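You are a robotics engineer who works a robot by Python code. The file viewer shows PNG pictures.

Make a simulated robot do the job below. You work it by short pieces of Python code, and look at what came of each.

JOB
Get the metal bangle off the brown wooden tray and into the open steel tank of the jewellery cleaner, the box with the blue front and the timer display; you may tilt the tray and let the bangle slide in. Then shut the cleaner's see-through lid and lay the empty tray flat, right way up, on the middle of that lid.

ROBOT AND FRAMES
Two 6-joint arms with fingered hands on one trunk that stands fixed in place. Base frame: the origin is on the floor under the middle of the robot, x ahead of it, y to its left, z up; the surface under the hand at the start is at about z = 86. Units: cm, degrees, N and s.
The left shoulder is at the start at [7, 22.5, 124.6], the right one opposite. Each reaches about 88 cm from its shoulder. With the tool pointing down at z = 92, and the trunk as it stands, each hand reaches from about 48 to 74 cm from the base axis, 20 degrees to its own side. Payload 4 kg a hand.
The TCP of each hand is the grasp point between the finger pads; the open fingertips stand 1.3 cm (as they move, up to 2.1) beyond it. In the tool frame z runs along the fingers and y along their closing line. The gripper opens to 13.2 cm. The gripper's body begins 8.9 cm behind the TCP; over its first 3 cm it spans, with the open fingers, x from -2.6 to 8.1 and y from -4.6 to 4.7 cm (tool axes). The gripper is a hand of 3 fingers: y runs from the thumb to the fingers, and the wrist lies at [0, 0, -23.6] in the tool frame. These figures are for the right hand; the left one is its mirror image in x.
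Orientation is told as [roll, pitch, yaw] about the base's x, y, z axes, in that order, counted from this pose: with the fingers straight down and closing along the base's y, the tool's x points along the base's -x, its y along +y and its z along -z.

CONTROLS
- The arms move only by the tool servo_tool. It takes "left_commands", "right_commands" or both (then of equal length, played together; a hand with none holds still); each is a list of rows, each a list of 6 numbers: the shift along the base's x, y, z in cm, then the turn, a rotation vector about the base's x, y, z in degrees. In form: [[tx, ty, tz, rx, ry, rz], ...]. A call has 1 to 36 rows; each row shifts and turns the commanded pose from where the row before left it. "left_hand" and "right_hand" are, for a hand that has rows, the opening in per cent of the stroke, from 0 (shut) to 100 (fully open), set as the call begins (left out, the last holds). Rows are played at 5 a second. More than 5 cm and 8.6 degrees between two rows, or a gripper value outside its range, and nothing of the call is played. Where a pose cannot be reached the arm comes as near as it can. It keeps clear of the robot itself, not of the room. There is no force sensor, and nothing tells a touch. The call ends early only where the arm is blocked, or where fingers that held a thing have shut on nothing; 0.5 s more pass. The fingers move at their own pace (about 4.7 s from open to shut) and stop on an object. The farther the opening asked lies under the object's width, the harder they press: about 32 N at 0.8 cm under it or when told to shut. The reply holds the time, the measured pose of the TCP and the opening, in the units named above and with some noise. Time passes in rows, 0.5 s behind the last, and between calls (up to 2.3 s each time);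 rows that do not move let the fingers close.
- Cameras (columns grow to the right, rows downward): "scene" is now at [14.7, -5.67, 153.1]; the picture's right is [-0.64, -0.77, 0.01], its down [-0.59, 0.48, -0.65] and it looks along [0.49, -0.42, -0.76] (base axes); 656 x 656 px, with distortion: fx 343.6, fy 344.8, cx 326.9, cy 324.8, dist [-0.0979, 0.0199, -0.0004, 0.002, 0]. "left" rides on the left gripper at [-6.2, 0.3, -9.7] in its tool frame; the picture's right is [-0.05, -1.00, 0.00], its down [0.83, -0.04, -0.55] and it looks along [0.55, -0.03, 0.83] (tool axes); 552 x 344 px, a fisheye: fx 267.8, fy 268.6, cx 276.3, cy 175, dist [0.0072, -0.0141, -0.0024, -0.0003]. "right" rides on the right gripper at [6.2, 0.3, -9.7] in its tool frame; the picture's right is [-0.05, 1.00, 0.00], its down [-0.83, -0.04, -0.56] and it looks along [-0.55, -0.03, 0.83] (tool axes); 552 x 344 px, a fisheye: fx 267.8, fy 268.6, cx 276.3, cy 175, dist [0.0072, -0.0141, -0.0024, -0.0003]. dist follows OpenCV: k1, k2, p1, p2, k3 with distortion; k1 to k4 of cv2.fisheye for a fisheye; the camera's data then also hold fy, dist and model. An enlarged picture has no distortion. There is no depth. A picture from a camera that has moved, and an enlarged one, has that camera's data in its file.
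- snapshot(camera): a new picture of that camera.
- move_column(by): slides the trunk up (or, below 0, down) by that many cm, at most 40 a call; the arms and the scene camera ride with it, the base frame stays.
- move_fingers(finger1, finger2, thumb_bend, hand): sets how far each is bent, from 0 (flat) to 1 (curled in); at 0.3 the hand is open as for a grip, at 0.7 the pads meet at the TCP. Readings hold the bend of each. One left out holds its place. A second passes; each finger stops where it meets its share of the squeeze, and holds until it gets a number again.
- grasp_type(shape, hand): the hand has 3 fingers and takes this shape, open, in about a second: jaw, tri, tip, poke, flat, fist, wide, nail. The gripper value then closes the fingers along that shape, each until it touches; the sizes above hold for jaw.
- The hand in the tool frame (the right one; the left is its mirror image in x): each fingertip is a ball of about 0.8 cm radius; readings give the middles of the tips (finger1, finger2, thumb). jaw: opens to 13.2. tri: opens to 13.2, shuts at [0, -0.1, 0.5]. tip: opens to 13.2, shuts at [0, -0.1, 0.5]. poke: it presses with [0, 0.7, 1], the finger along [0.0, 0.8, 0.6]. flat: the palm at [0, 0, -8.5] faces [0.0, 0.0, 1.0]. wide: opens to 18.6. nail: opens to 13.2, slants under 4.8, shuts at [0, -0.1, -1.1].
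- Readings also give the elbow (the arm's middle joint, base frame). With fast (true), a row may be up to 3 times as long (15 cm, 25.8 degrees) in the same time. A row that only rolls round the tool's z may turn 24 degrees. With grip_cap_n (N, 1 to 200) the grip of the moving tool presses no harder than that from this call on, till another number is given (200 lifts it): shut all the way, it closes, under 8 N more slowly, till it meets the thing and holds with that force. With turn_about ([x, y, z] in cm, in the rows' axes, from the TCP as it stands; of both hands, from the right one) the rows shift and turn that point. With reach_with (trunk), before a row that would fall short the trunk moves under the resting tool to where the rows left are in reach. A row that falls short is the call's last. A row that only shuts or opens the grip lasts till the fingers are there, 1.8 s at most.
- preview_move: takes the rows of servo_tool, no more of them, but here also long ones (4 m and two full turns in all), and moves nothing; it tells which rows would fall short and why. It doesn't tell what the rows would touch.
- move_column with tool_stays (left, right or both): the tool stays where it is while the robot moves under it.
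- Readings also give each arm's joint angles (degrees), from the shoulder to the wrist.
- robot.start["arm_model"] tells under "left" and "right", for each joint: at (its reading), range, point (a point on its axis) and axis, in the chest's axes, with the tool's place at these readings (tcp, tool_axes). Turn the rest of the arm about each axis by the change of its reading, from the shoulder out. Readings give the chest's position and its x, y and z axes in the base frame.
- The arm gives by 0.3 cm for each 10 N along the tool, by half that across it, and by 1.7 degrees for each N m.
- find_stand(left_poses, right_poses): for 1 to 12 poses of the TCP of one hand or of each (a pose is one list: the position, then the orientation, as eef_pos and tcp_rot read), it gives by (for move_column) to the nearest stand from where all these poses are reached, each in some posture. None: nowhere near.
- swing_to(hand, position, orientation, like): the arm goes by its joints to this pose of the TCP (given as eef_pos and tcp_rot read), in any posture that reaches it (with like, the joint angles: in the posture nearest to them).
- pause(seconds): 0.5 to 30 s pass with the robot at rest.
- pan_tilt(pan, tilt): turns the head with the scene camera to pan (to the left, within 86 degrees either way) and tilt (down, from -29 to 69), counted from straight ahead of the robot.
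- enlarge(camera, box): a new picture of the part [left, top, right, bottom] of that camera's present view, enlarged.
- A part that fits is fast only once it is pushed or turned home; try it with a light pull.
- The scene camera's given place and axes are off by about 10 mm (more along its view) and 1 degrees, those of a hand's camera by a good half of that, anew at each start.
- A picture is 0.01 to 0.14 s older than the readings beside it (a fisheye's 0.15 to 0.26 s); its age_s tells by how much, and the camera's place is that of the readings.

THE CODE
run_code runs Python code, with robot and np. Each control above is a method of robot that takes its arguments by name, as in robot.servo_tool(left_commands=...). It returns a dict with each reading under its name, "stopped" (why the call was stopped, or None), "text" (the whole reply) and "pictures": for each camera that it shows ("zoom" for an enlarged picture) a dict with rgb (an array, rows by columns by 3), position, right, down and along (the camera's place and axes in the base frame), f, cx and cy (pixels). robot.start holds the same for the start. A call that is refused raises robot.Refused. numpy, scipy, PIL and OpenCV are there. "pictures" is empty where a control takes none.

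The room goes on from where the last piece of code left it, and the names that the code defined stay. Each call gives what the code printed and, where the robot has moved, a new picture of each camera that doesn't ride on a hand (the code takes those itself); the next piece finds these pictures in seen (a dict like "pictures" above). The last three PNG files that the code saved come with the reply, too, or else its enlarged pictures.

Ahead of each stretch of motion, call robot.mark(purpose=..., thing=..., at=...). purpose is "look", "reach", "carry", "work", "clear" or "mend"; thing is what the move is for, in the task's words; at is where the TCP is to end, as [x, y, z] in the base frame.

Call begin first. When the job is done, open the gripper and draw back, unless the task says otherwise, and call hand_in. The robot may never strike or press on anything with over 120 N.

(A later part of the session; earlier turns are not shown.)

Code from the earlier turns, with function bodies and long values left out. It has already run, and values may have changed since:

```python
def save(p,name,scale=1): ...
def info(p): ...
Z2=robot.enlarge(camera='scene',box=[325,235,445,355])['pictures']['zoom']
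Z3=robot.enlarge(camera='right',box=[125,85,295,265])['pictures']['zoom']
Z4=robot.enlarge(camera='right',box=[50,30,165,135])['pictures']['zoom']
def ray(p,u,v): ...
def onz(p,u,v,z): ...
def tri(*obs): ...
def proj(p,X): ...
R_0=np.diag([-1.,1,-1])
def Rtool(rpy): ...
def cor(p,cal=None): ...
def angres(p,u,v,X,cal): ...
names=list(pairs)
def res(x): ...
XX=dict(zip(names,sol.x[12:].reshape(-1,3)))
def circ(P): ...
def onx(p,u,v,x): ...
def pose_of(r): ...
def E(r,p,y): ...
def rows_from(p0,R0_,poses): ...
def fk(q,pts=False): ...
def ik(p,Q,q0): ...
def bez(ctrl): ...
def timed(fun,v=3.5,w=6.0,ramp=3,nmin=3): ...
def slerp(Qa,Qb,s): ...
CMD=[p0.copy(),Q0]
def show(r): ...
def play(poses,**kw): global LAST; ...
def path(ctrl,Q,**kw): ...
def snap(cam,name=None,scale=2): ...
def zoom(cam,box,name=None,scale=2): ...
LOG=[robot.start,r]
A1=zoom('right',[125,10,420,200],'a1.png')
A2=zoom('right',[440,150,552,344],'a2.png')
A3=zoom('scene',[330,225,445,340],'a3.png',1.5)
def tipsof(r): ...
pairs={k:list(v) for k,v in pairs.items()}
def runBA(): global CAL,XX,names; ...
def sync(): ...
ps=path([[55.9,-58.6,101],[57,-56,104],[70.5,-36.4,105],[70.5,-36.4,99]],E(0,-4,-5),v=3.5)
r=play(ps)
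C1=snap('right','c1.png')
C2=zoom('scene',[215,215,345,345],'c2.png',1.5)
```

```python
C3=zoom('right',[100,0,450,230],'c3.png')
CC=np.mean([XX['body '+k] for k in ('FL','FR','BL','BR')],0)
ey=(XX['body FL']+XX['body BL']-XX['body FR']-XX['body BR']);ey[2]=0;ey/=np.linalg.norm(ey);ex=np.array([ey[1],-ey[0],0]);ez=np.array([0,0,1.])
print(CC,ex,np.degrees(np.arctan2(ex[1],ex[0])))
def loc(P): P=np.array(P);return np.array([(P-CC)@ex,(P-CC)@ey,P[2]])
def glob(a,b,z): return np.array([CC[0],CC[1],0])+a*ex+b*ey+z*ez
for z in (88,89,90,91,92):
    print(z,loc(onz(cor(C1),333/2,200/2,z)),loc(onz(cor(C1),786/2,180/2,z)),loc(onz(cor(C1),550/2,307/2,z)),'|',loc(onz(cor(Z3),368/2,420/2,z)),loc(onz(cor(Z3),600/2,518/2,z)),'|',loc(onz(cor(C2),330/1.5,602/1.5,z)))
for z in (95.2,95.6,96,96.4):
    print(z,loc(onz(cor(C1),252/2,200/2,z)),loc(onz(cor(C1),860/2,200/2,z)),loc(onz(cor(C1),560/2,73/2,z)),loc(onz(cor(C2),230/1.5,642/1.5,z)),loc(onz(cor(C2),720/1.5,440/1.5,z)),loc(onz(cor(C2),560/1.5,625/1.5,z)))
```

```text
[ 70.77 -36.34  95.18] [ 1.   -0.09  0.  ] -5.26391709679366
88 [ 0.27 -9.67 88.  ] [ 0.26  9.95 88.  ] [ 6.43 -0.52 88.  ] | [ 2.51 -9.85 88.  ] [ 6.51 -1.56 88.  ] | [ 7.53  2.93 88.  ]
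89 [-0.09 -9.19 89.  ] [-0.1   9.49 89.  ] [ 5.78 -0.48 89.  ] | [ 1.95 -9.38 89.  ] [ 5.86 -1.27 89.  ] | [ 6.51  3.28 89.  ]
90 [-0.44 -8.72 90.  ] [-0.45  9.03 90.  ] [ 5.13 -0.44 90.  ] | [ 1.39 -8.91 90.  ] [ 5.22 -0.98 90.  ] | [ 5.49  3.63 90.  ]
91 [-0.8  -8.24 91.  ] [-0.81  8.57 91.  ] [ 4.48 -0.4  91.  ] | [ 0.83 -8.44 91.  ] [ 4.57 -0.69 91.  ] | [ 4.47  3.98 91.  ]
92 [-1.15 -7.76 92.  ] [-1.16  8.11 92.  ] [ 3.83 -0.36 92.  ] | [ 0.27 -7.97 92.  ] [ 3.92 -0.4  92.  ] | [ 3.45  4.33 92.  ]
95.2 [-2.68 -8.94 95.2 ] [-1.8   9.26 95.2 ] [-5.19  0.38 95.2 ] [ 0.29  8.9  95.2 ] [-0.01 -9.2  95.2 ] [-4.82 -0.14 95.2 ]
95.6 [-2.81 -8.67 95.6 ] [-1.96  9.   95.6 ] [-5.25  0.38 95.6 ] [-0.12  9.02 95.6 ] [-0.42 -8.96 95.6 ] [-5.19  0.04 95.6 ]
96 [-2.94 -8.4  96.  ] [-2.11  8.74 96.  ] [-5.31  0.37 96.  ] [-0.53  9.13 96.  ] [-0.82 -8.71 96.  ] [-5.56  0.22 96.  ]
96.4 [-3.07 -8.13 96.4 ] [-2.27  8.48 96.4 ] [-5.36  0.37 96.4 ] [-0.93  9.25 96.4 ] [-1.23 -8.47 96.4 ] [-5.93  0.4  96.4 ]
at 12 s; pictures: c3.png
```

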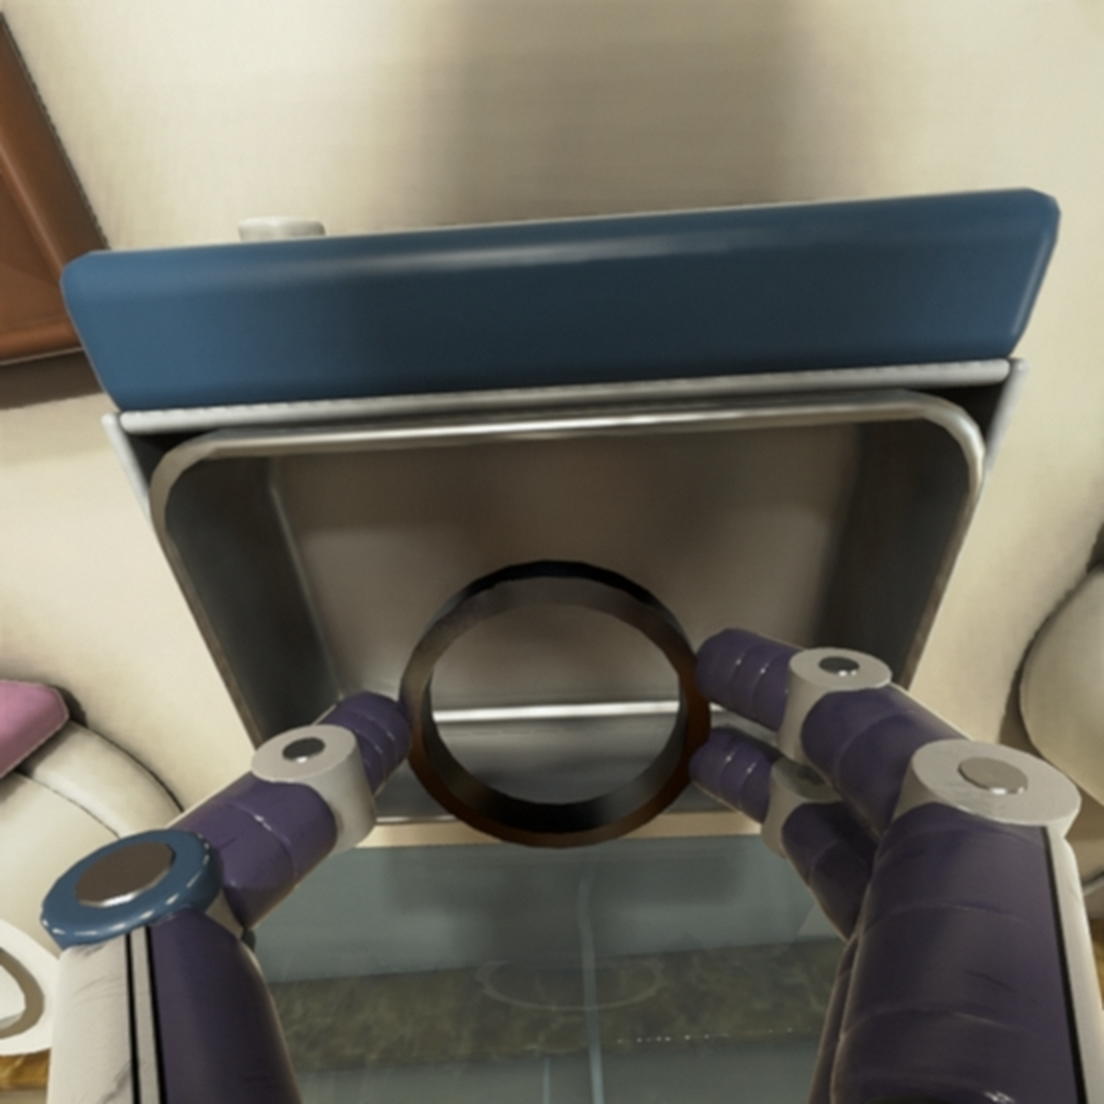

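```python
sync()
T=glob(0,0.1,92.5)
robot.mark(purpose='carry',thing='metal bangle',at=[round(float(a),1) for a in T])
r=play(path([T],E(0,-4,-5),v=1.8,ramp=2.5)); LOG.append(r)
D1=snap('right','d1.png')
D2=zoom('scene',[215,215,345,345],'d2.png',1.5)
```

```text
{'stopped': None, 'time': 13.5, 'right_eef_pos': [70.85, -36.16, 92.6], 'right_tcp_rot': [0.0, -4.0, -4.9], 'right_finger_gap': 5.98, 'right_shape': 'jaw', 'right_bend': [0.53, 0.53, 0.51], 'right_fingertips': [[1.19, 3.59, 0.55], [-1.23, 3.7, 0.51], [-0.01, -4.12, 0.43]], 'right_joint angles': [104.6, 13.6, 0.0, 42.0, -3.0, -57.1, -96.7], 'chest position': [2.54, -0.08, 124.57]}
cmd [ 70.78 -36.24  92.5 ] [-0. -4. -5.]
at 13 s; pictures: scene, d1.png, d2.png
```

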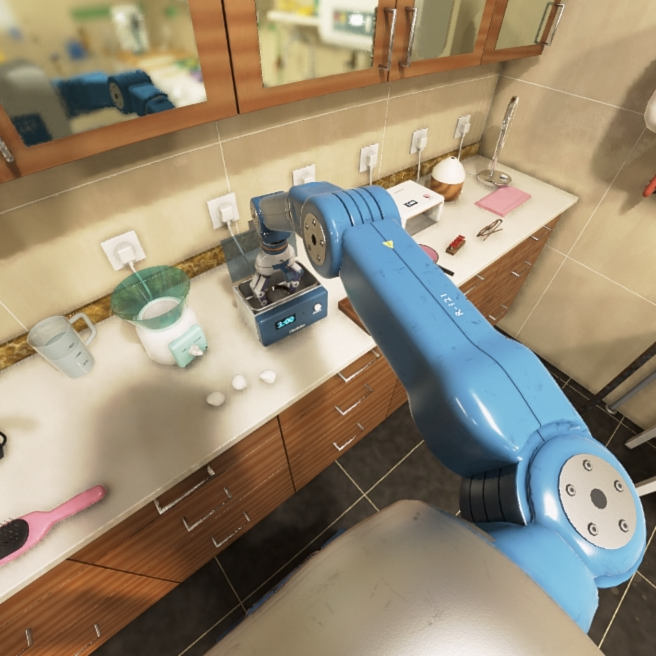

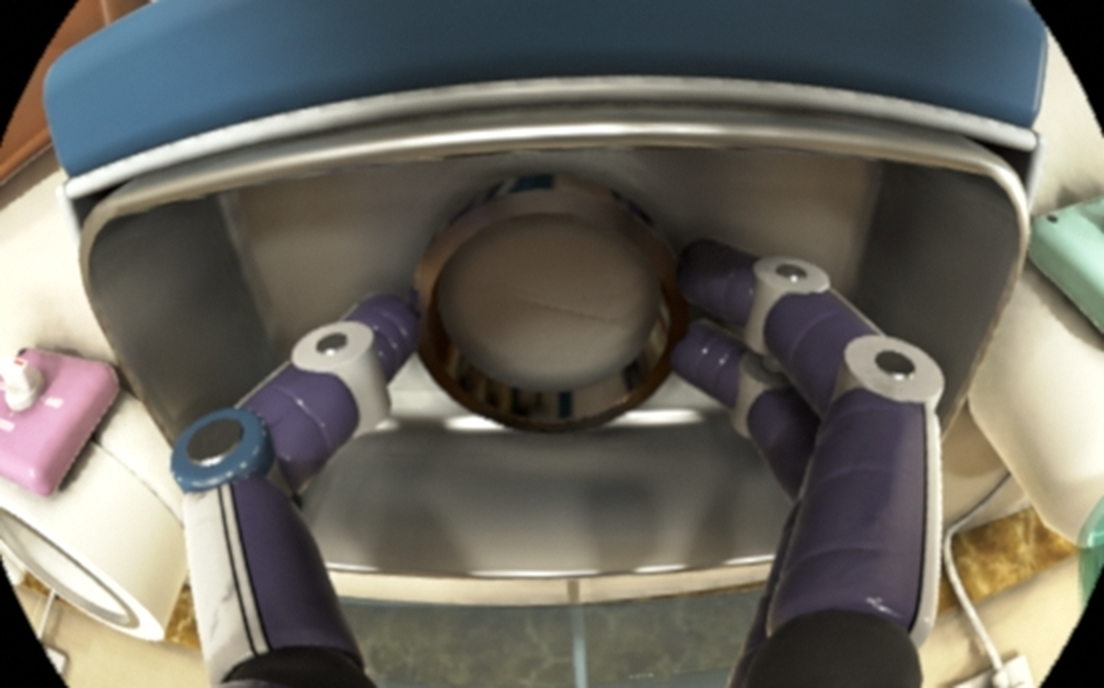

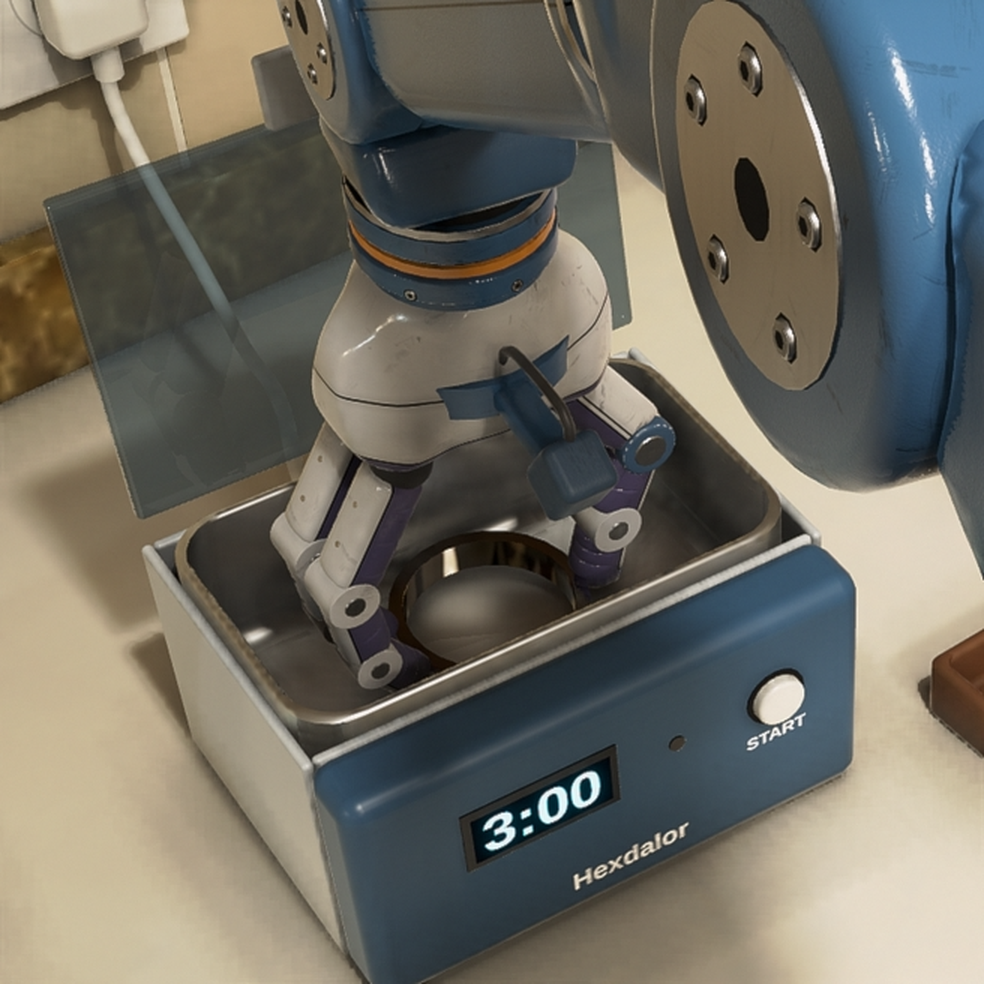

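```python
for z in (90,90.5,91,91.5):
    print(z,loc(onz(cor(D1),240/2,255/2,z)),loc(onz(cor(D1),872/2,230/2,z)),loc(onz(cor(D1),470/2,423/2,z)),loc(onz(cor(D1),660/2,417/2,z)))
YAWC=np.degrees(np.arctan2(ex[1],ex[0]))
PIV=np.array([-0.6,-0.1,0.5])
def Qtab(phi): return E(0,-phi,YAWC)*E(0,0,11.5)
def tabpose(P,phi,back=0):
    Q=Qtab(phi);M=Q.as_matrix()@R_0
    return P-M@(PIV+[0,0,back]),Q
for n in names:
    if n.startswith(('lid','tab')): print(n,loc(XX[n]))
H=[5.82,96.35];RAD=12.95;TH0=96.5
def arcP(th): return glob(H[0]-RAD*np.cos(np.radians(th)),0,H[1]+RAD*np.sin(np.radians(th)))
pre,Qp=tabpose(arcP(TH0),25,4.0); print(arcP(TH0),pre,Qp.as_euler('xyz',degrees=True))
sync()
b=bez([CMD[0],CMD[0]+[0,0,10],[69.5,-36.3,108],[71.5,-36.5,115.5],pre]);Qa=CMD[1]
def sm(s,a,b_): t=np.clip((s-a)/(b_-a),0,1); return t*t*(3-2*t)
ps=timed(lambda s:(b(s),slerp(Qa,Qp,sm(s,0.12,0.9))),v=3.5)
for p,Q in ps: print(loc(p),Q.as_euler('xyz',degrees=True),loc(p+Q.as_matrix()@R_0@[-1.2,4.6,0.55]))
arc=[tabpose(arcP(th),7+18*th/TH0) for th in np.linspace(TH0,0,10)]
print(robot.preview_move(right_commands=rows_from(CMD[0],CMD[1],ps+arc))['text'])
q=LAST['right_joint angles']
for p,Q in arc:
    q,e=ik(p+[-2,0,1.1],Q,q);print(p,q,round(e,2))
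```

```text
90 [-1.38 -9.05 90.  ] [-1.35  9.05 90.  ] [ 5.45 -3.04 90.  ] [ 5.47  3.26 90.  ]
90.5 [-1.61 -8.67 90.5 ] [-1.58  8.7  90.5 ] [ 4.95 -2.91 90.5 ] [ 4.96  3.14 90.5 ]
91 [-1.84 -8.29 91.  ] [-1.81  8.35 91.  ] [ 4.44 -2.77 91.  ] [ 4.45  3.03 91.  ]
91.5 [-2.07 -7.91 91.5 ] [-2.05  8.   91.5 ] [ 3.93 -2.63 91.5 ] [ 3.95  2.91 91.5 ]
lid top left [  6.97   9.26 108.  ]
lid bot left [ 5.81  9.23 96.43]
lid bot right [ 5.86 -9.3  96.42]
tab top left [  7.05   2.18 110.17]
tab top right [  7.13  -2.19 110.17]
tab bot left [  6.71   2.14 107.89]
tab bot right [  6.7   -2.22 107.89]
[ 78.03 -37.01 109.22] [ 75.58 -36.81 113.04] [ -5.31 -24.46   7.39]
[ 0.06  0.19 93.12] [-0.  -4.  -4.9] [ 1.27  4.8  92.66]
[ 0.04  0.18 94.68] [-0.  -4.  -4.9] [ 1.25  4.79 94.22]
[-0.03  0.17 97.28] [-0.  -4.  -4.9] [ 1.18  4.78 96.82]
[ -0.14   0.13 100.4 ] [-0.15 -5.   -4.37] [ 1.03  4.75 99.95]
[ -0.21   0.08 103.52] [-0.59 -7.71 -2.91] [  0.87   4.72 103.09]
[ -0.1    0.03 106.63] [ -1.44 -11.92  -0.56] [  0.83   4.71 106.22]
[  0.28  -0.02 109.33] [ -2.61 -16.55   2.17] [  1.05   4.69 108.94]
[  1.11  -0.05 111.72] [ -4.05 -21.11   5.08] [  1.7    4.69 111.34]
[  2.85  -0.05 113.39] [ -5.26 -24.34   7.3 ] [  3.32   4.7  113.  ]
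[  4.37  -0.03 113.27] [ -5.31 -24.46   7.39] [  4.84   4.72 112.89]
[  4.83  -0.02 113.04] [ -5.31 -24.46   7.39] [  5.3    4.73 112.65]
every row is in reach
right fingertips at the last pose, as now bent (base frame): [[61.4, -32.3, 95.9], [63.8, -31.9, 96.2], [63.4, -39.8, 96.3]]
[ 77.27 -36.96 109.41] [ 123.55   14.38    0.     51.77   -5.95  -46.22 -106.86] 0.0
[ 74.86 -36.74 109.49] [ 127.98   15.11    0.     59.16   -8.29  -45.19 -105.45] 0.0
[ 72.5  -36.52 109.11] [ 131.51   15.91    0.     65.67  -10.58  -44.2  -103.95] 0.0
[ 70.24 -36.32 108.3 ] [ 134.11   16.74    0.     71.3   -12.75  -43.2  -102.44] 0.0
[ 68.19 -36.13 107.08] [ 135.72   17.55    0.     75.99  -14.73  -42.19 -101.  ] 0.0
[ 66.4  -35.96 105.49] [136.27  18.27   0.    79.62 -16.35 -41.21 -99.78] 0.0
[ 64.95 -35.83 103.59] [135.72  18.8    0.    82.04 -17.44 -40.32 -98.93] 0.0
[ 63.87 -35.73 101.46] [134.08  19.05   0.    83.09 -17.78 -39.66 -98.65] 0.0
[ 63.22 -35.67  99.16] [131.38  18.94   0.    82.64 -17.19 -39.4  -99.06] 0.0
[ 63.01 -35.65  96.77] [ 127.71   18.47    0.     80.52  -15.64  -39.79 -100.19] 0.0
at 13 s; pictures: scene
```

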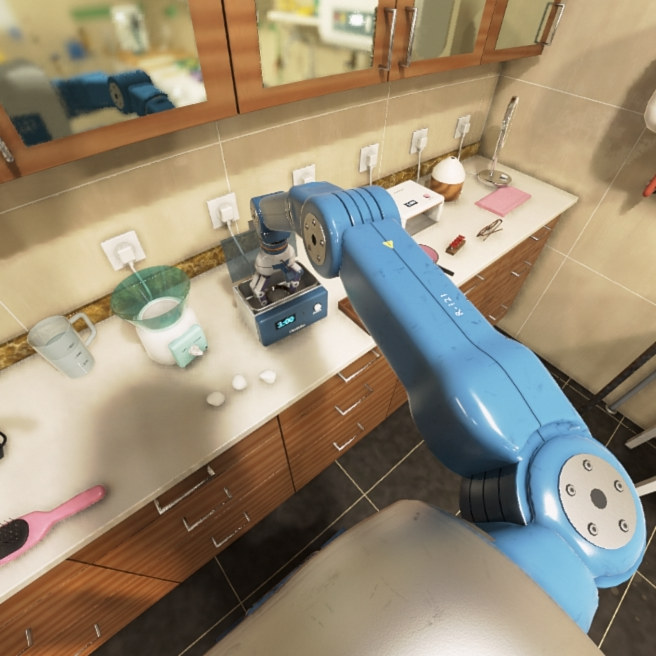

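```python
robot.mark(purpose='clear',thing='metal bangle',at=[round(float(a),1) for a in CMD[0]])
r=play([(CMD[0],CMD[1])],right_hand=58)
E0=snap('right','e0.png')
robot.mark(purpose='reach',thing="cleaner's see-through lid",at=[77.3,-37.0,109.4])
r=play(ps); LOG.append(r)
E1=snap('right','e1.png')
E2=zoom('scene',[205,190,345,330],'e2.png',1.5)
```

```text
{'stopped': None, 'time': 15.0, 'right_eef_pos': [70.73, -36.27, 92.43], 'right_tcp_rot': [0.0, -3.9, -4.9], 'right_finger_gap': 7.62, 'right_shape': 'jaw', 'right_bend': [0.47, 0.47, 0.47], 'right_fingertips': [[1.19, 4.57, 0.49], [-1.18, 4.64, 0.56], [-0.01, -4.76, 0.43]], 'right_joint angles': [105.1, 13.7, 0.0, 43.1, -3.2, -56.5, -96.7], 'chest position': [2.53, -0.07, 124.57]}
cmd [ 70.85 -36.16  92.6 ] [-0.  -4.  -4.9]
{'stopped': None, 'time': 17.8, 'right_eef_pos': [75.45, -36.64, 112.98], 'right_tcp_rot': [-5.4, -24.7, 7.1], 'right_finger_gap': 7.62, 'right_shape': 'jaw', 'right_bend': [0.47, 0.47, 0.47], 'right_fingertips': [[1.19, 4.57, 0.49], [-1.18, 4.64, 0.56], [-0.01, -4.76, 0.43]], 'right_joint angles': [131.6, 15.2, 0.0, 59.9, -9.0, -44.8, -104.8], 'chest position': [2.47, -0.07, 124.58]}
cmd [ 75.58 -36.81 113.04] [ -5.31 -24.46   7.39]
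at 18 s; pictures: scene, e0.png, e1.png, e2.png
```

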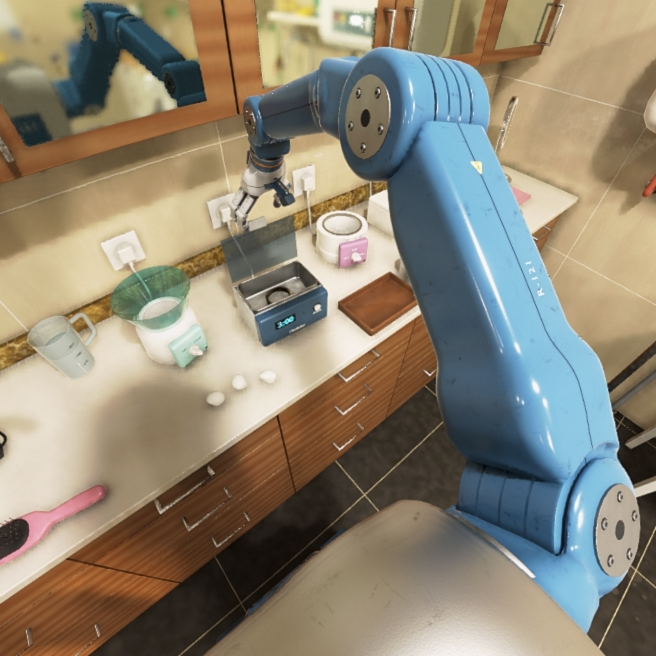

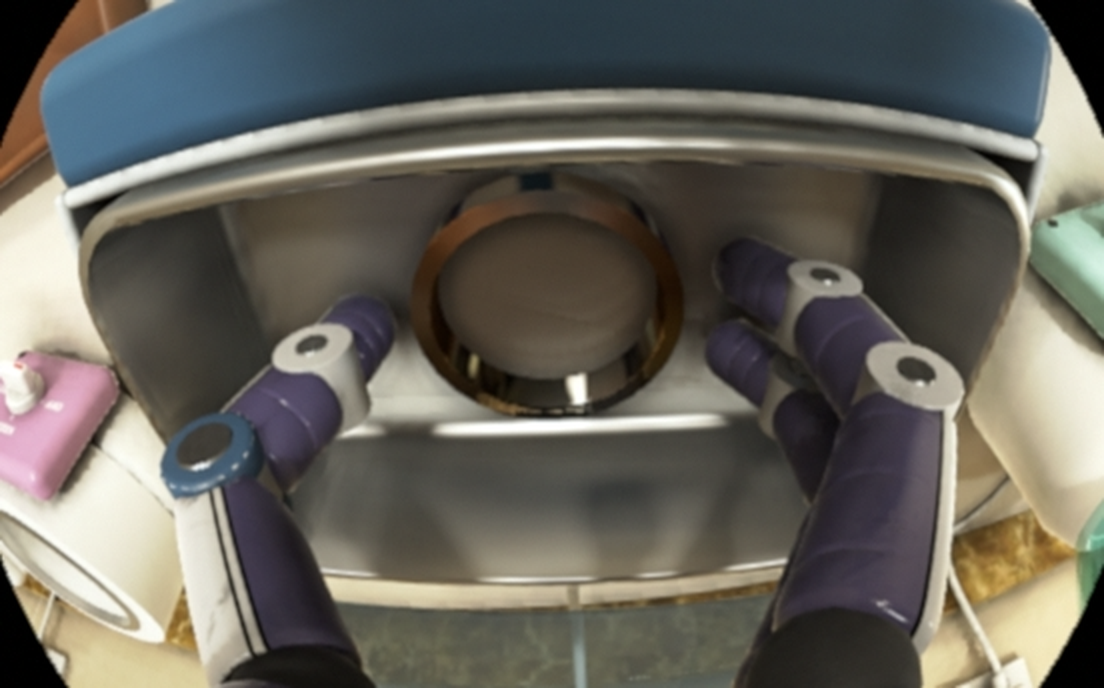

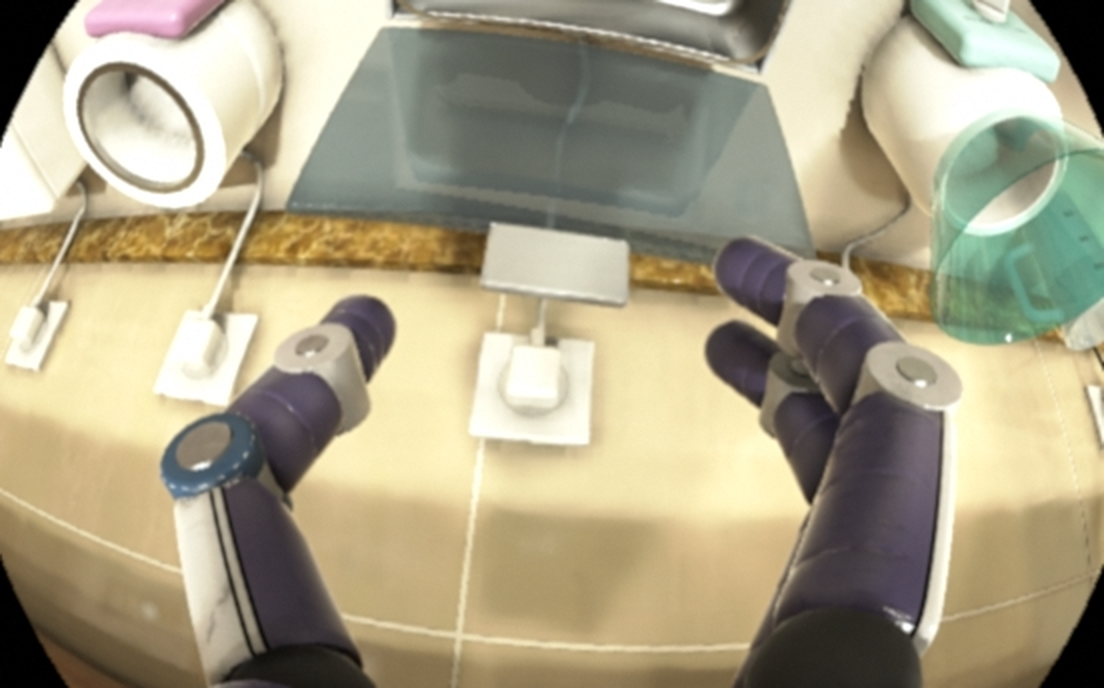

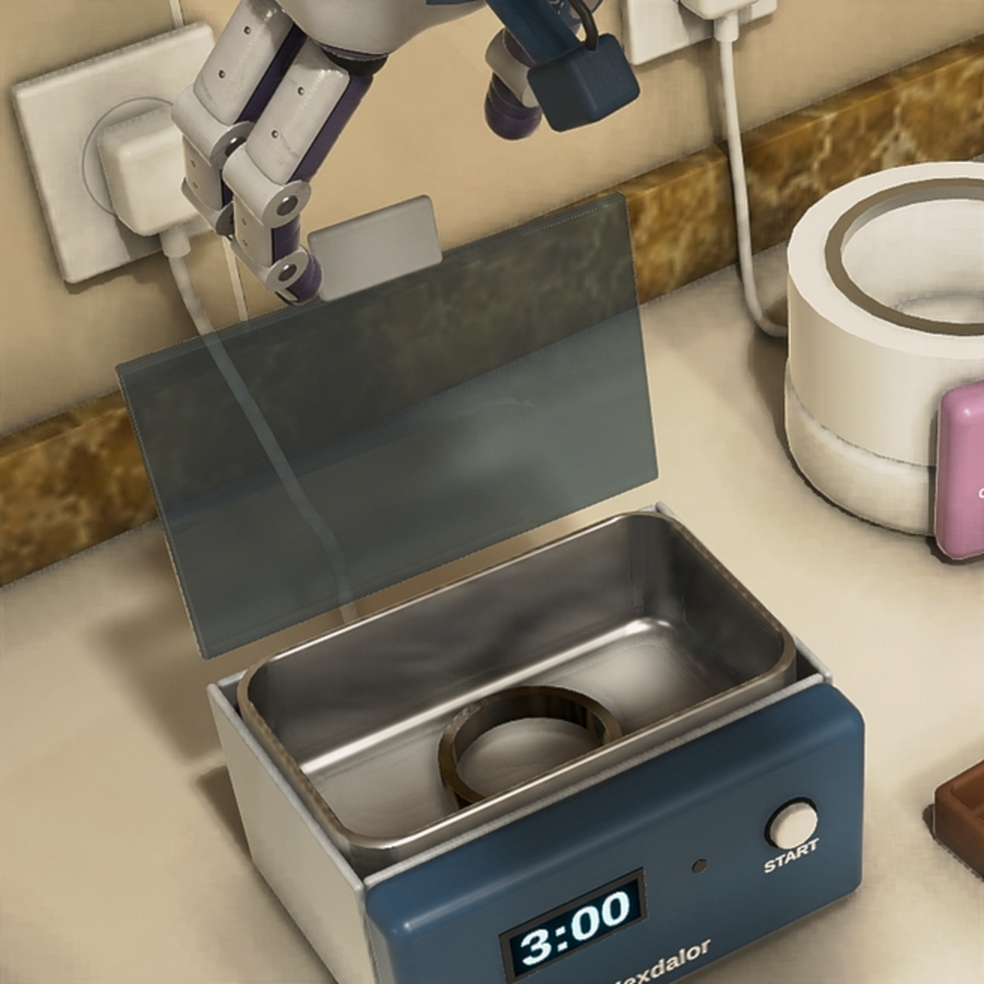

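```python
E3=zoom('right',[222,80,332,190],'e3.png')
E4=zoom('right',[135,0,420,200],'e4.png')
for n in names:
    if n.startswith(('lid','tab','body B')): print(n,proj(cor(E3),XX[n])*2,proj(cor(E4),XX[n])*2)
print(proj(cor(E4),tipsof(LAST))*2,proj(cor(E2),tipsof(LAST))*1.5)
```

```text
lid top left [[1908.86  604.11]] [[962.9  742.72]]
lid bot left [[1710.12 -504.21]] [[902.13 403.81]]
lid bot right [[-426.02 -867.79]] [[248.92 292.63]]
tab top left [[893.42 730.67]] [[652.39 781.42]]
tab top right [[192.92 644.73]] [[438.18 755.14]]
tab bot left [[899.72 420.44]] [[654.31 686.55]]
tab bot right [[238.92 324.53]] [[452.25 657.23]]
body BL [[1699.87 -576.23]] [[898.99 381.78]]
body BR [[-382.18 -936.85]] [[262.32 271.51]]
[[858.44 725.46]
 [837.28 851.96]
 [271.54 819.57]] [[290.82 274.55]
 [239.5  220.69]
 [503.62 111.07]]
at 18 s; pictures: e3.png, e4.png
```

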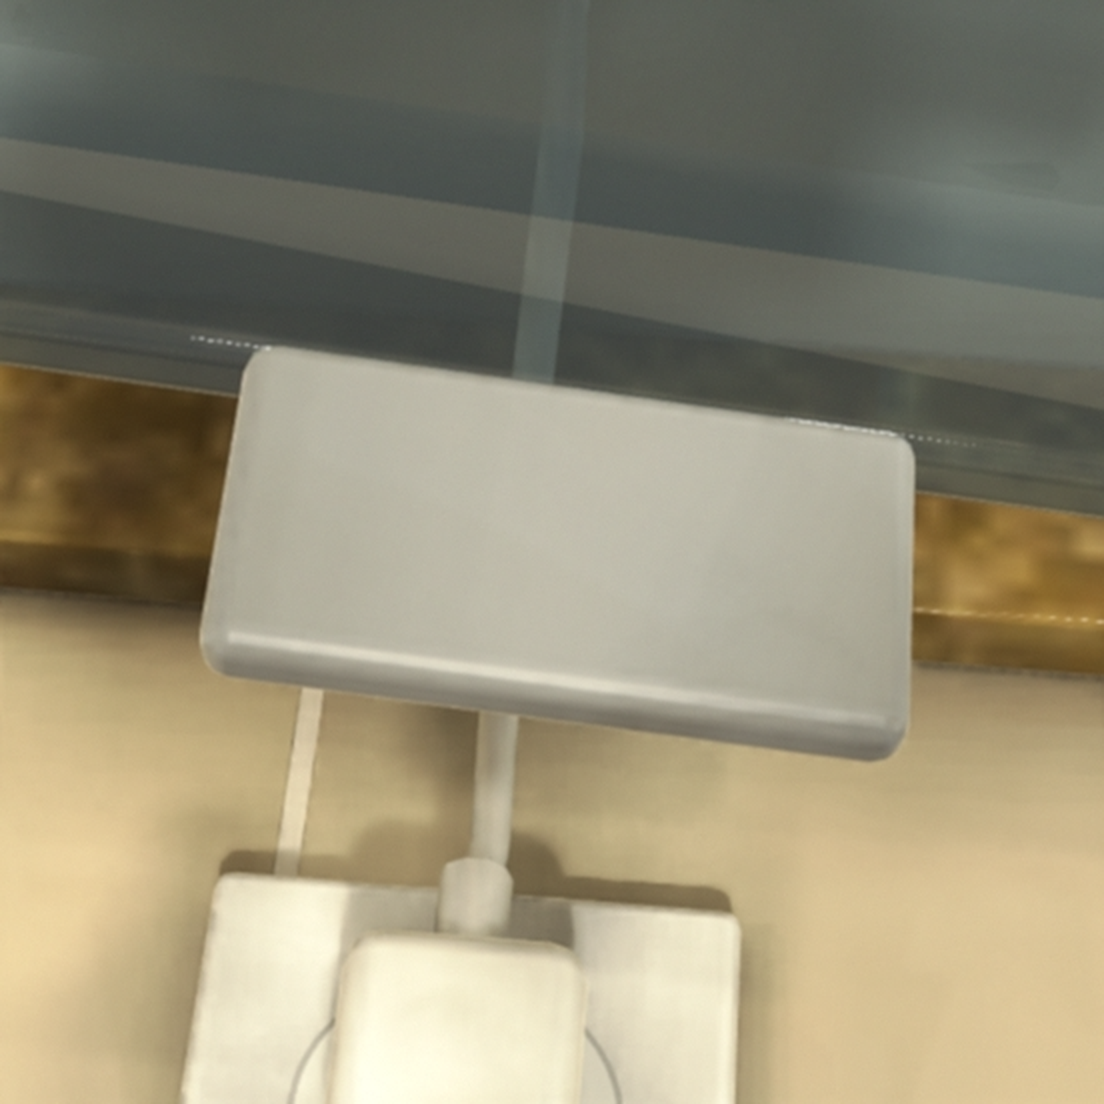

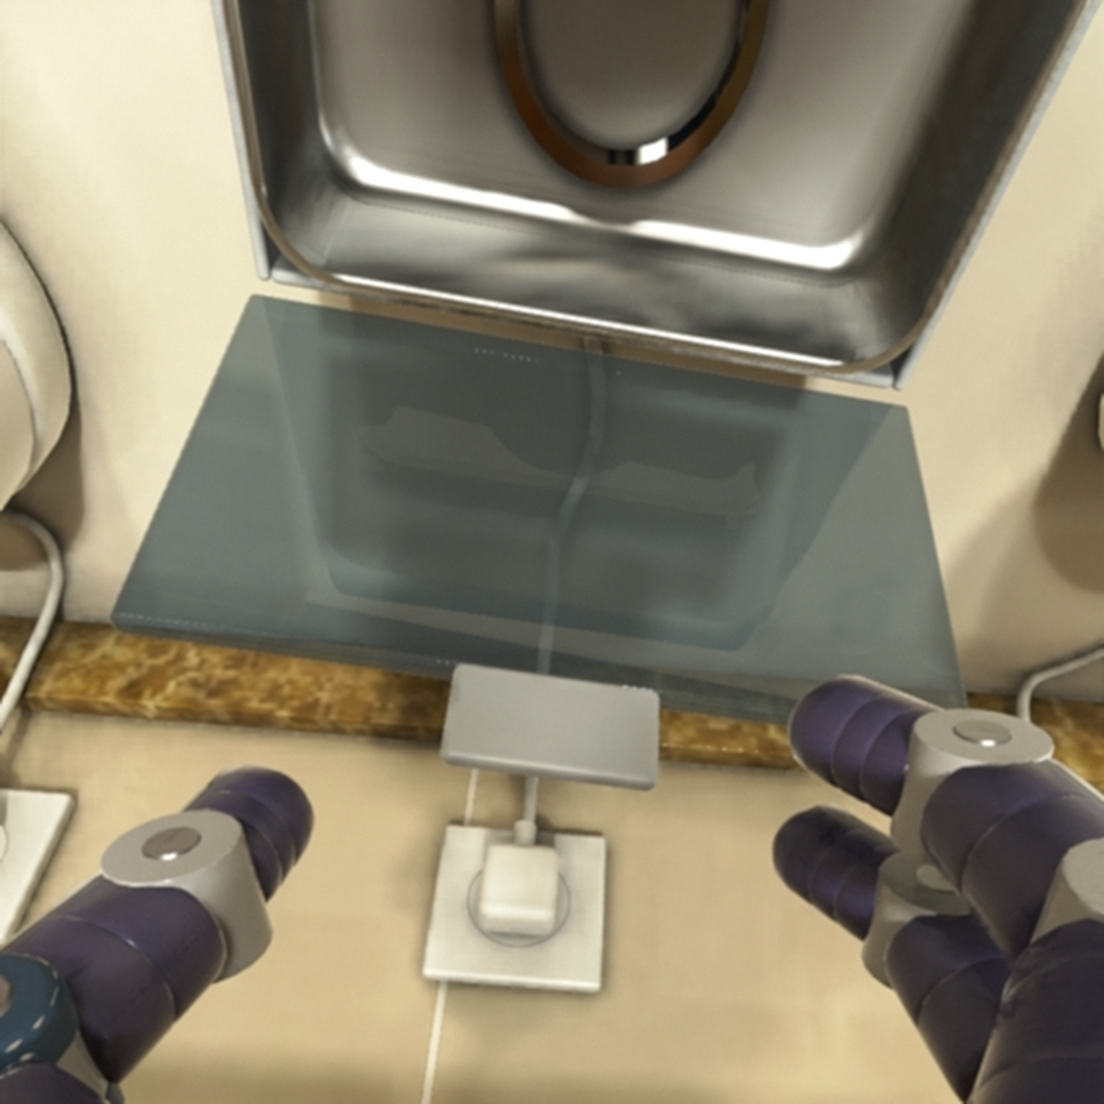

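```python
H=[5.95,96.3];RAD=13.0;TH0=95.5
sync()
P,Q=tabpose(arcP(TH0)+0.08*ey,25)
robot.mark(purpose='reach',thing="cleaner's see-through lid",at=[round(float(a),1) for a in P])
r=play(path([P],Q,v=1.8,ramp=2),right_hand=42); LOG.append(r)
print([loc(t) for t in tipsof(r)], loc(arcP(TH0)))
F1=zoom('right',[170,80,390,260],'f1.png')
F2=zoom('scene',[205,170,315,280],'f2.png',1.5)
```

```text
{'stopped': None, 'time': 19.3, 'right_eef_pos': [77.3, -37.12, 109.3], 'right_tcp_rot': [-5.5, -24.4, 7.5], 'right_finger_gap': 5.48, 'right_shape': 'jaw', 'right_bend': [0.53, 0.53, 0.54], 'right_fingertips': [[1.18, 3.56, 0.47], [-1.14, 3.54, 0.57], [-0.02, -3.56, 0.43]], 'right_joint angles': [124.7, 14.8, 0.0, 53.5, -6.5, -44.5, -106.7], 'chest position': [2.54, -0.07, 124.57]}
cmd [ 77.18 -36.87 109.44] [ -5.31 -24.46   7.39]
[array([  5.08,   3.07, 108.08]), array([  7.18,   3.52, 108.95]), array([  7.42,  -3.66, 109.23])] [  7.2   -0.   109.24]
at 19 s; pictures: scene, f1.png, f2.png
```

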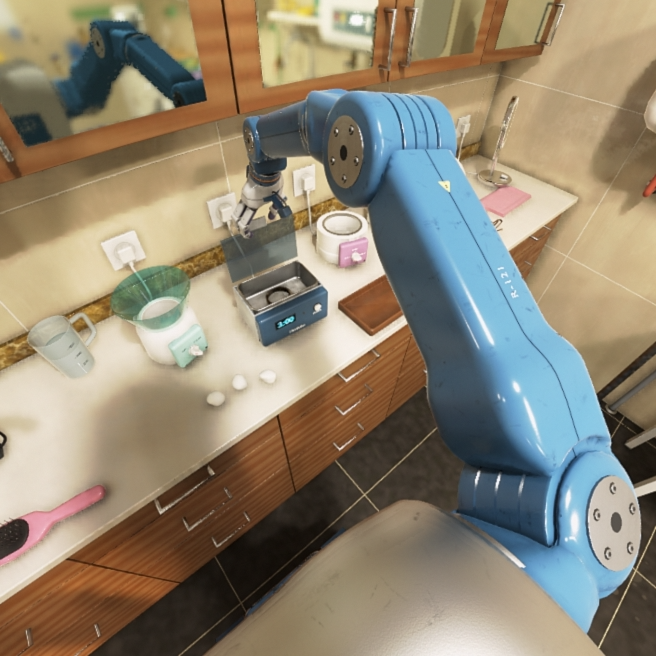

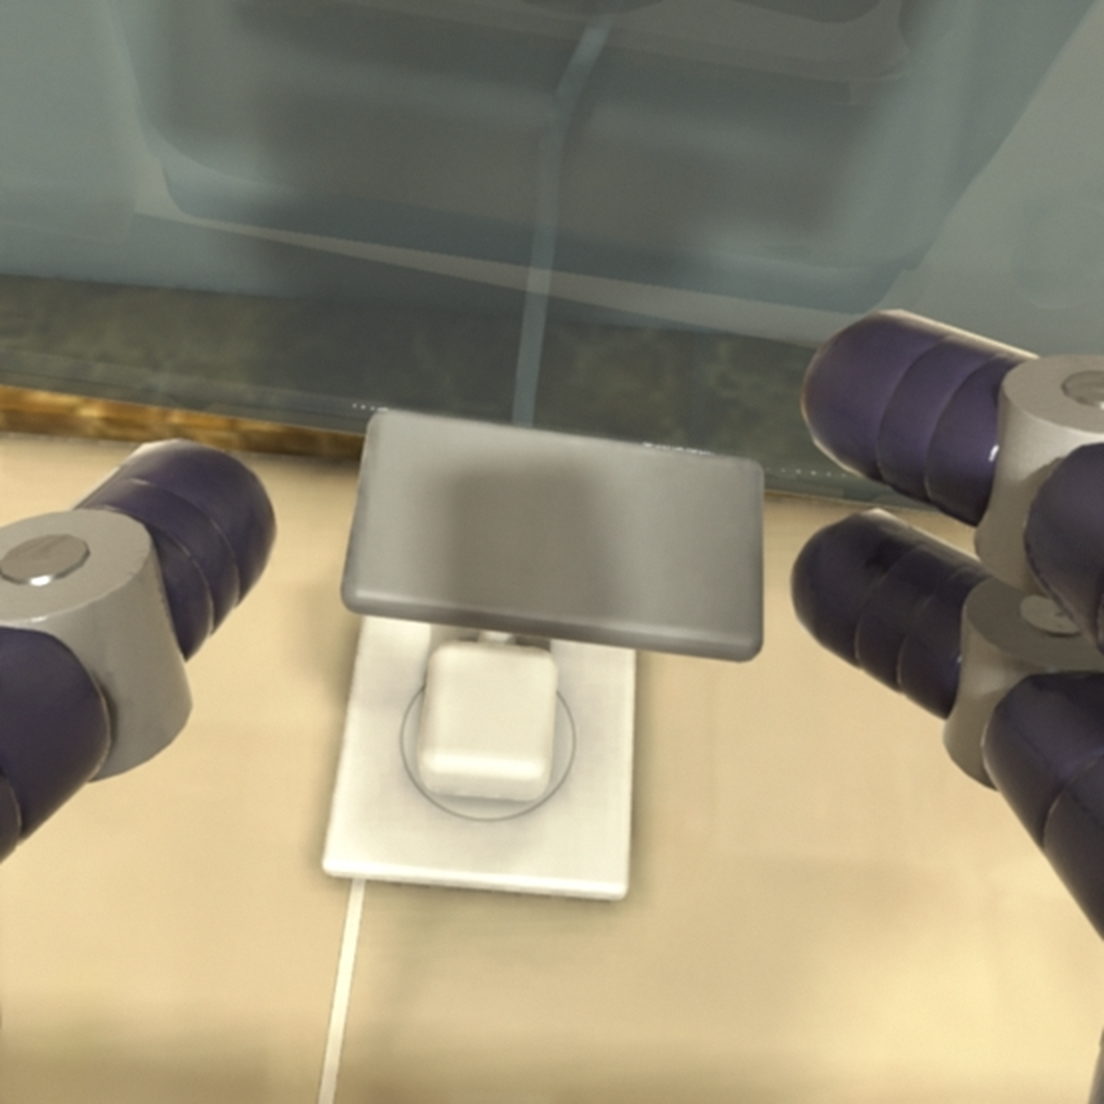

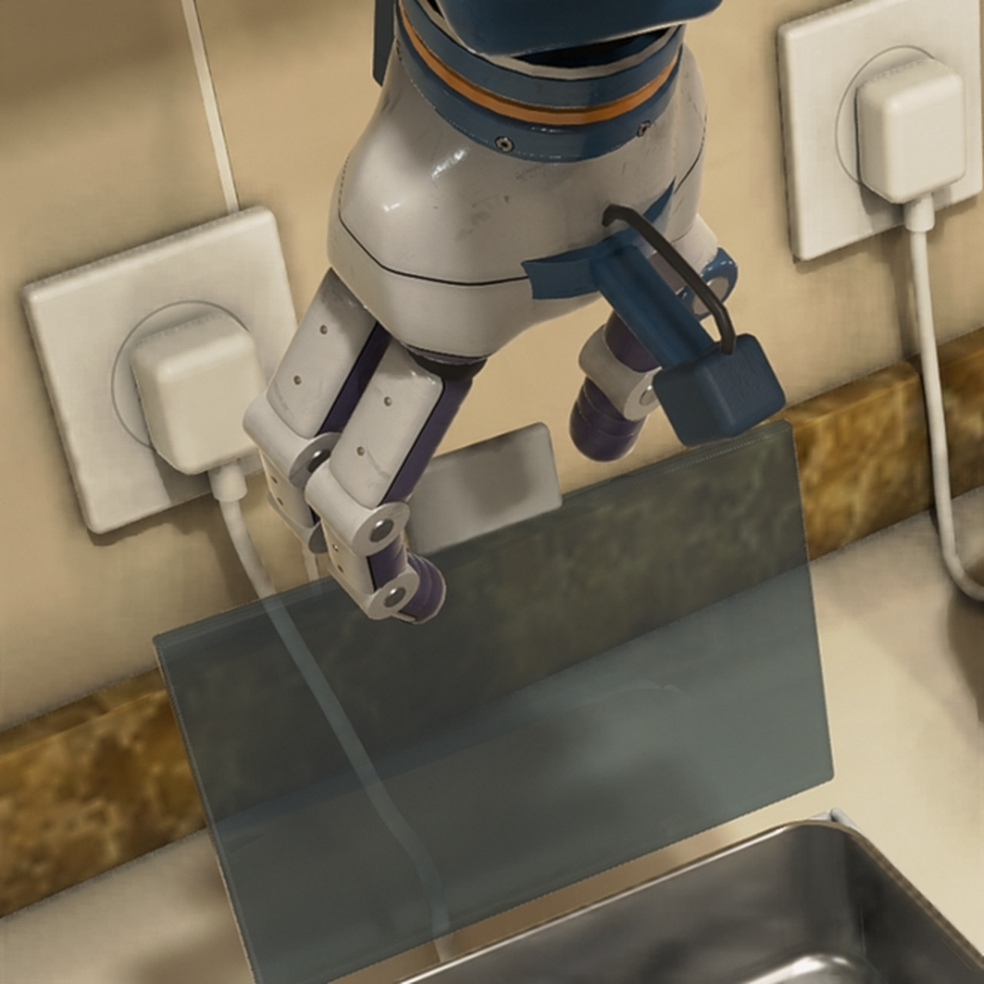

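```python
CMD[0]=CMD[0]+np.array([0.11,-0.2,-0.12])
robot.mark(purpose='reach',thing="cleaner's see-through lid",at=[round(float(a),1) for a in P])
r=play([(P,Q),(P,Q),(P,Q)],right_hand=26,grip_cap_n=9); LOG.append(r)
print([loc(t) for t in tipsof(r)], loc(arcP(TH0)))
F3=zoom('right',[170,80,390,260],'f1.png')
F4=zoom('scene',[205,170,315,280],'f2.png',1.5)
```

```text
{'stopped': None, 'time': 20.4, 'right_eef_pos': [77.03, -37.01, 109.45], 'right_tcp_rot': [-5.5, -24.3, 7.5], 'right_finger_gap': 3.72, 'right_shape': 'jaw', 'right_bend': [0.62, 0.58, 0.58], 'right_fingertips': [[1.21, 2.22, 0.45], [-1.19, 2.81, 0.5], [-0.06, -2.78, 0.41]], 'right_joint angles': [125.3, 14.6, 0.0, 54.3, -6.8, -44.3, -106.4], 'chest position': [2.54, -0.06, 124.57]}
cmd [ 77.18 -36.87 109.44] [ -5.31 -24.46   7.39]
[array([  5.  ,   1.84, 108.35]), array([  7.05,   2.9 , 109.24]), array([  7.02,  -2.8 , 109.35])] [  7.2   -0.   109.24]
at 20 s; pictures: scene, f1.png, f2.png
```

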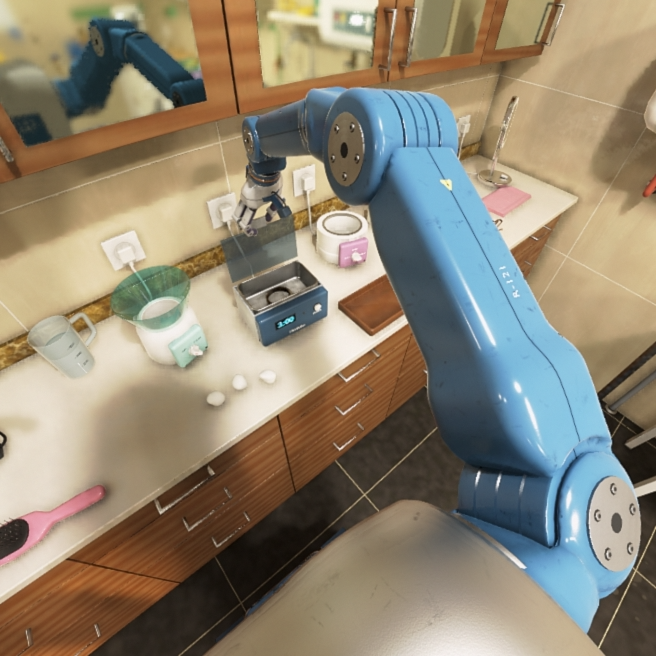

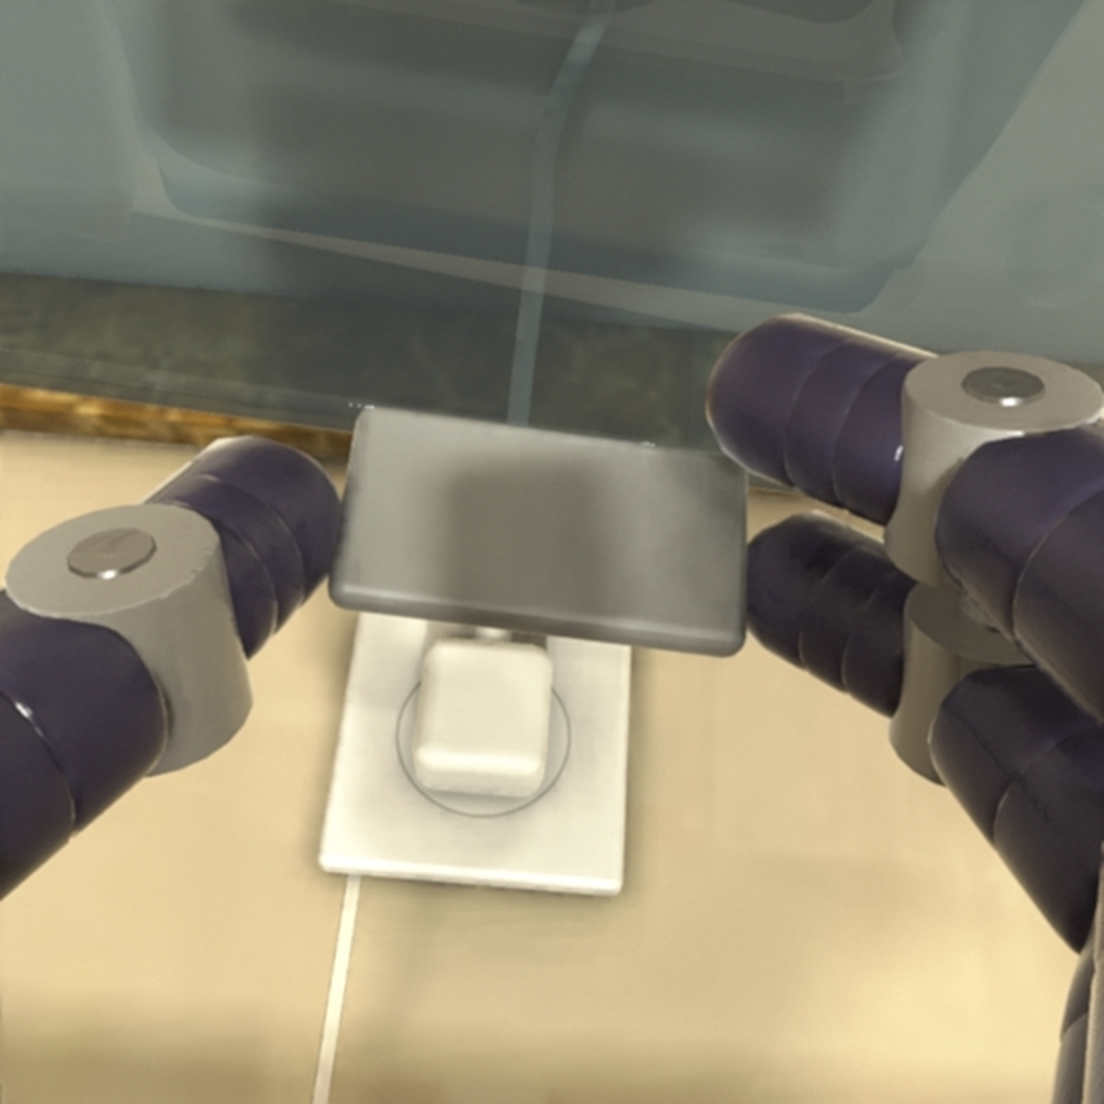

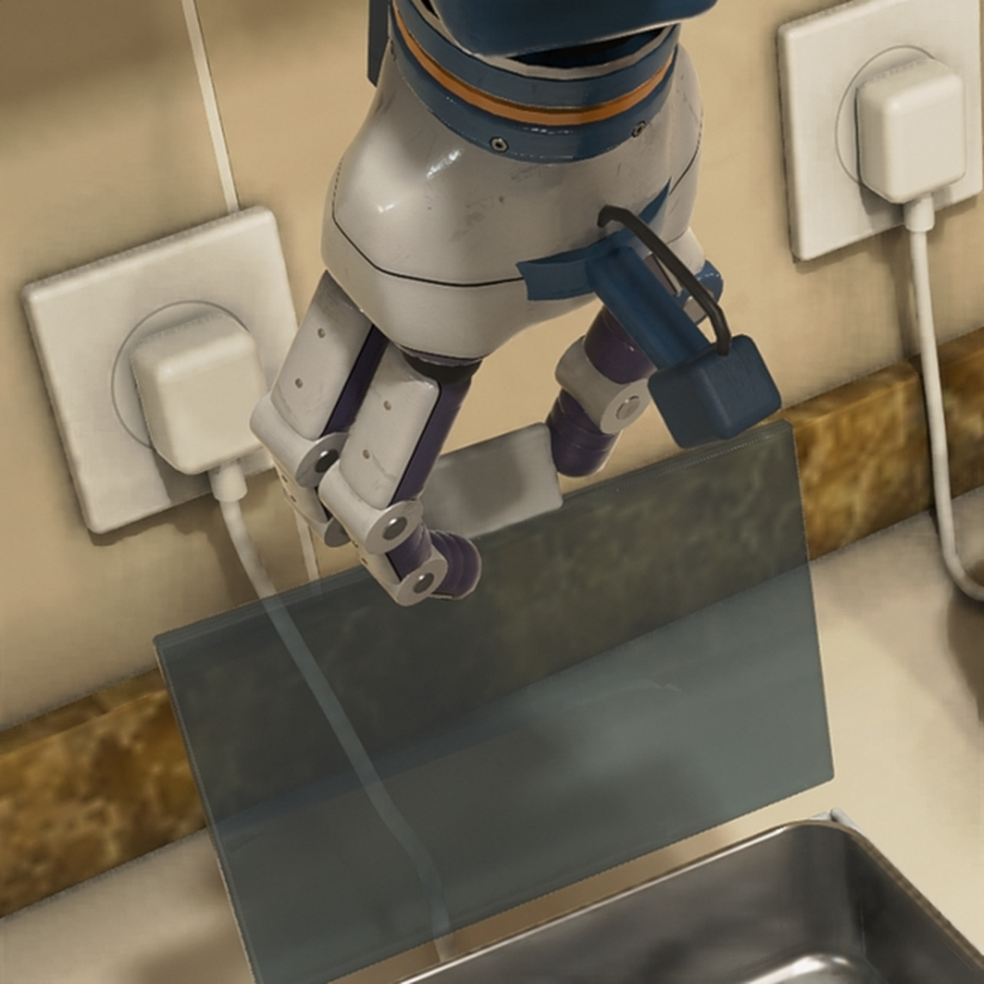

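```python
def arcfun(t0,t1):
    def f(s):
        th=t0+(t1-t0)*s
        return tabpose(arcP(th)+0.08*ey,6+19*th/TH0)
    return f
ps=timed(arcfun(TH0,0.7),v=1.8,ramp=4)
robot.mark(purpose='work',thing="cleaner's see-through lid",at=[round(float(a),1) for a in ps[-1][0]])
r=play(ps); LOG.append(r)
print(len(ps),[loc(t) for t in tipsof(r)])
G0=snap('right','g0.png')
G1=zoom('right',[170,80,390,260],'g1.png')
G2=zoom('scene',[222,235,337,350],'g2.png',1.5)
```

```text
{'stopped': None, 'time': 24.0, 'right_eef_pos': [62.97, -35.66, 96.83], 'right_tcp_rot': [-1.4, -6.5, 6.7], 'right_finger_gap': 3.58, 'right_shape': 'jaw', 'right_bend': [0.62, 0.58, 0.58], 'right_fingertips': [[1.21, 2.08, 0.47], [-1.21, 2.77, 0.62], [-0.06, -2.78, 0.41]], 'right_joint angles': [128.1, 18.6, 0.0, 80.8, -15.9, -39.3, -100.3], 'chest position': [2.52, -0.09, 124.57]}
cmd [ 63.1  -35.58  96.89] [-1.23 -6.02  6.3 ]
16 [array([-9.38,  1.75, 96.18]), array([-7.15,  2.92, 96.28]), array([-7.16, -2.74, 96.5 ])]
at 24 s; pictures: scene, g0.png, g1.png, g2.png
```

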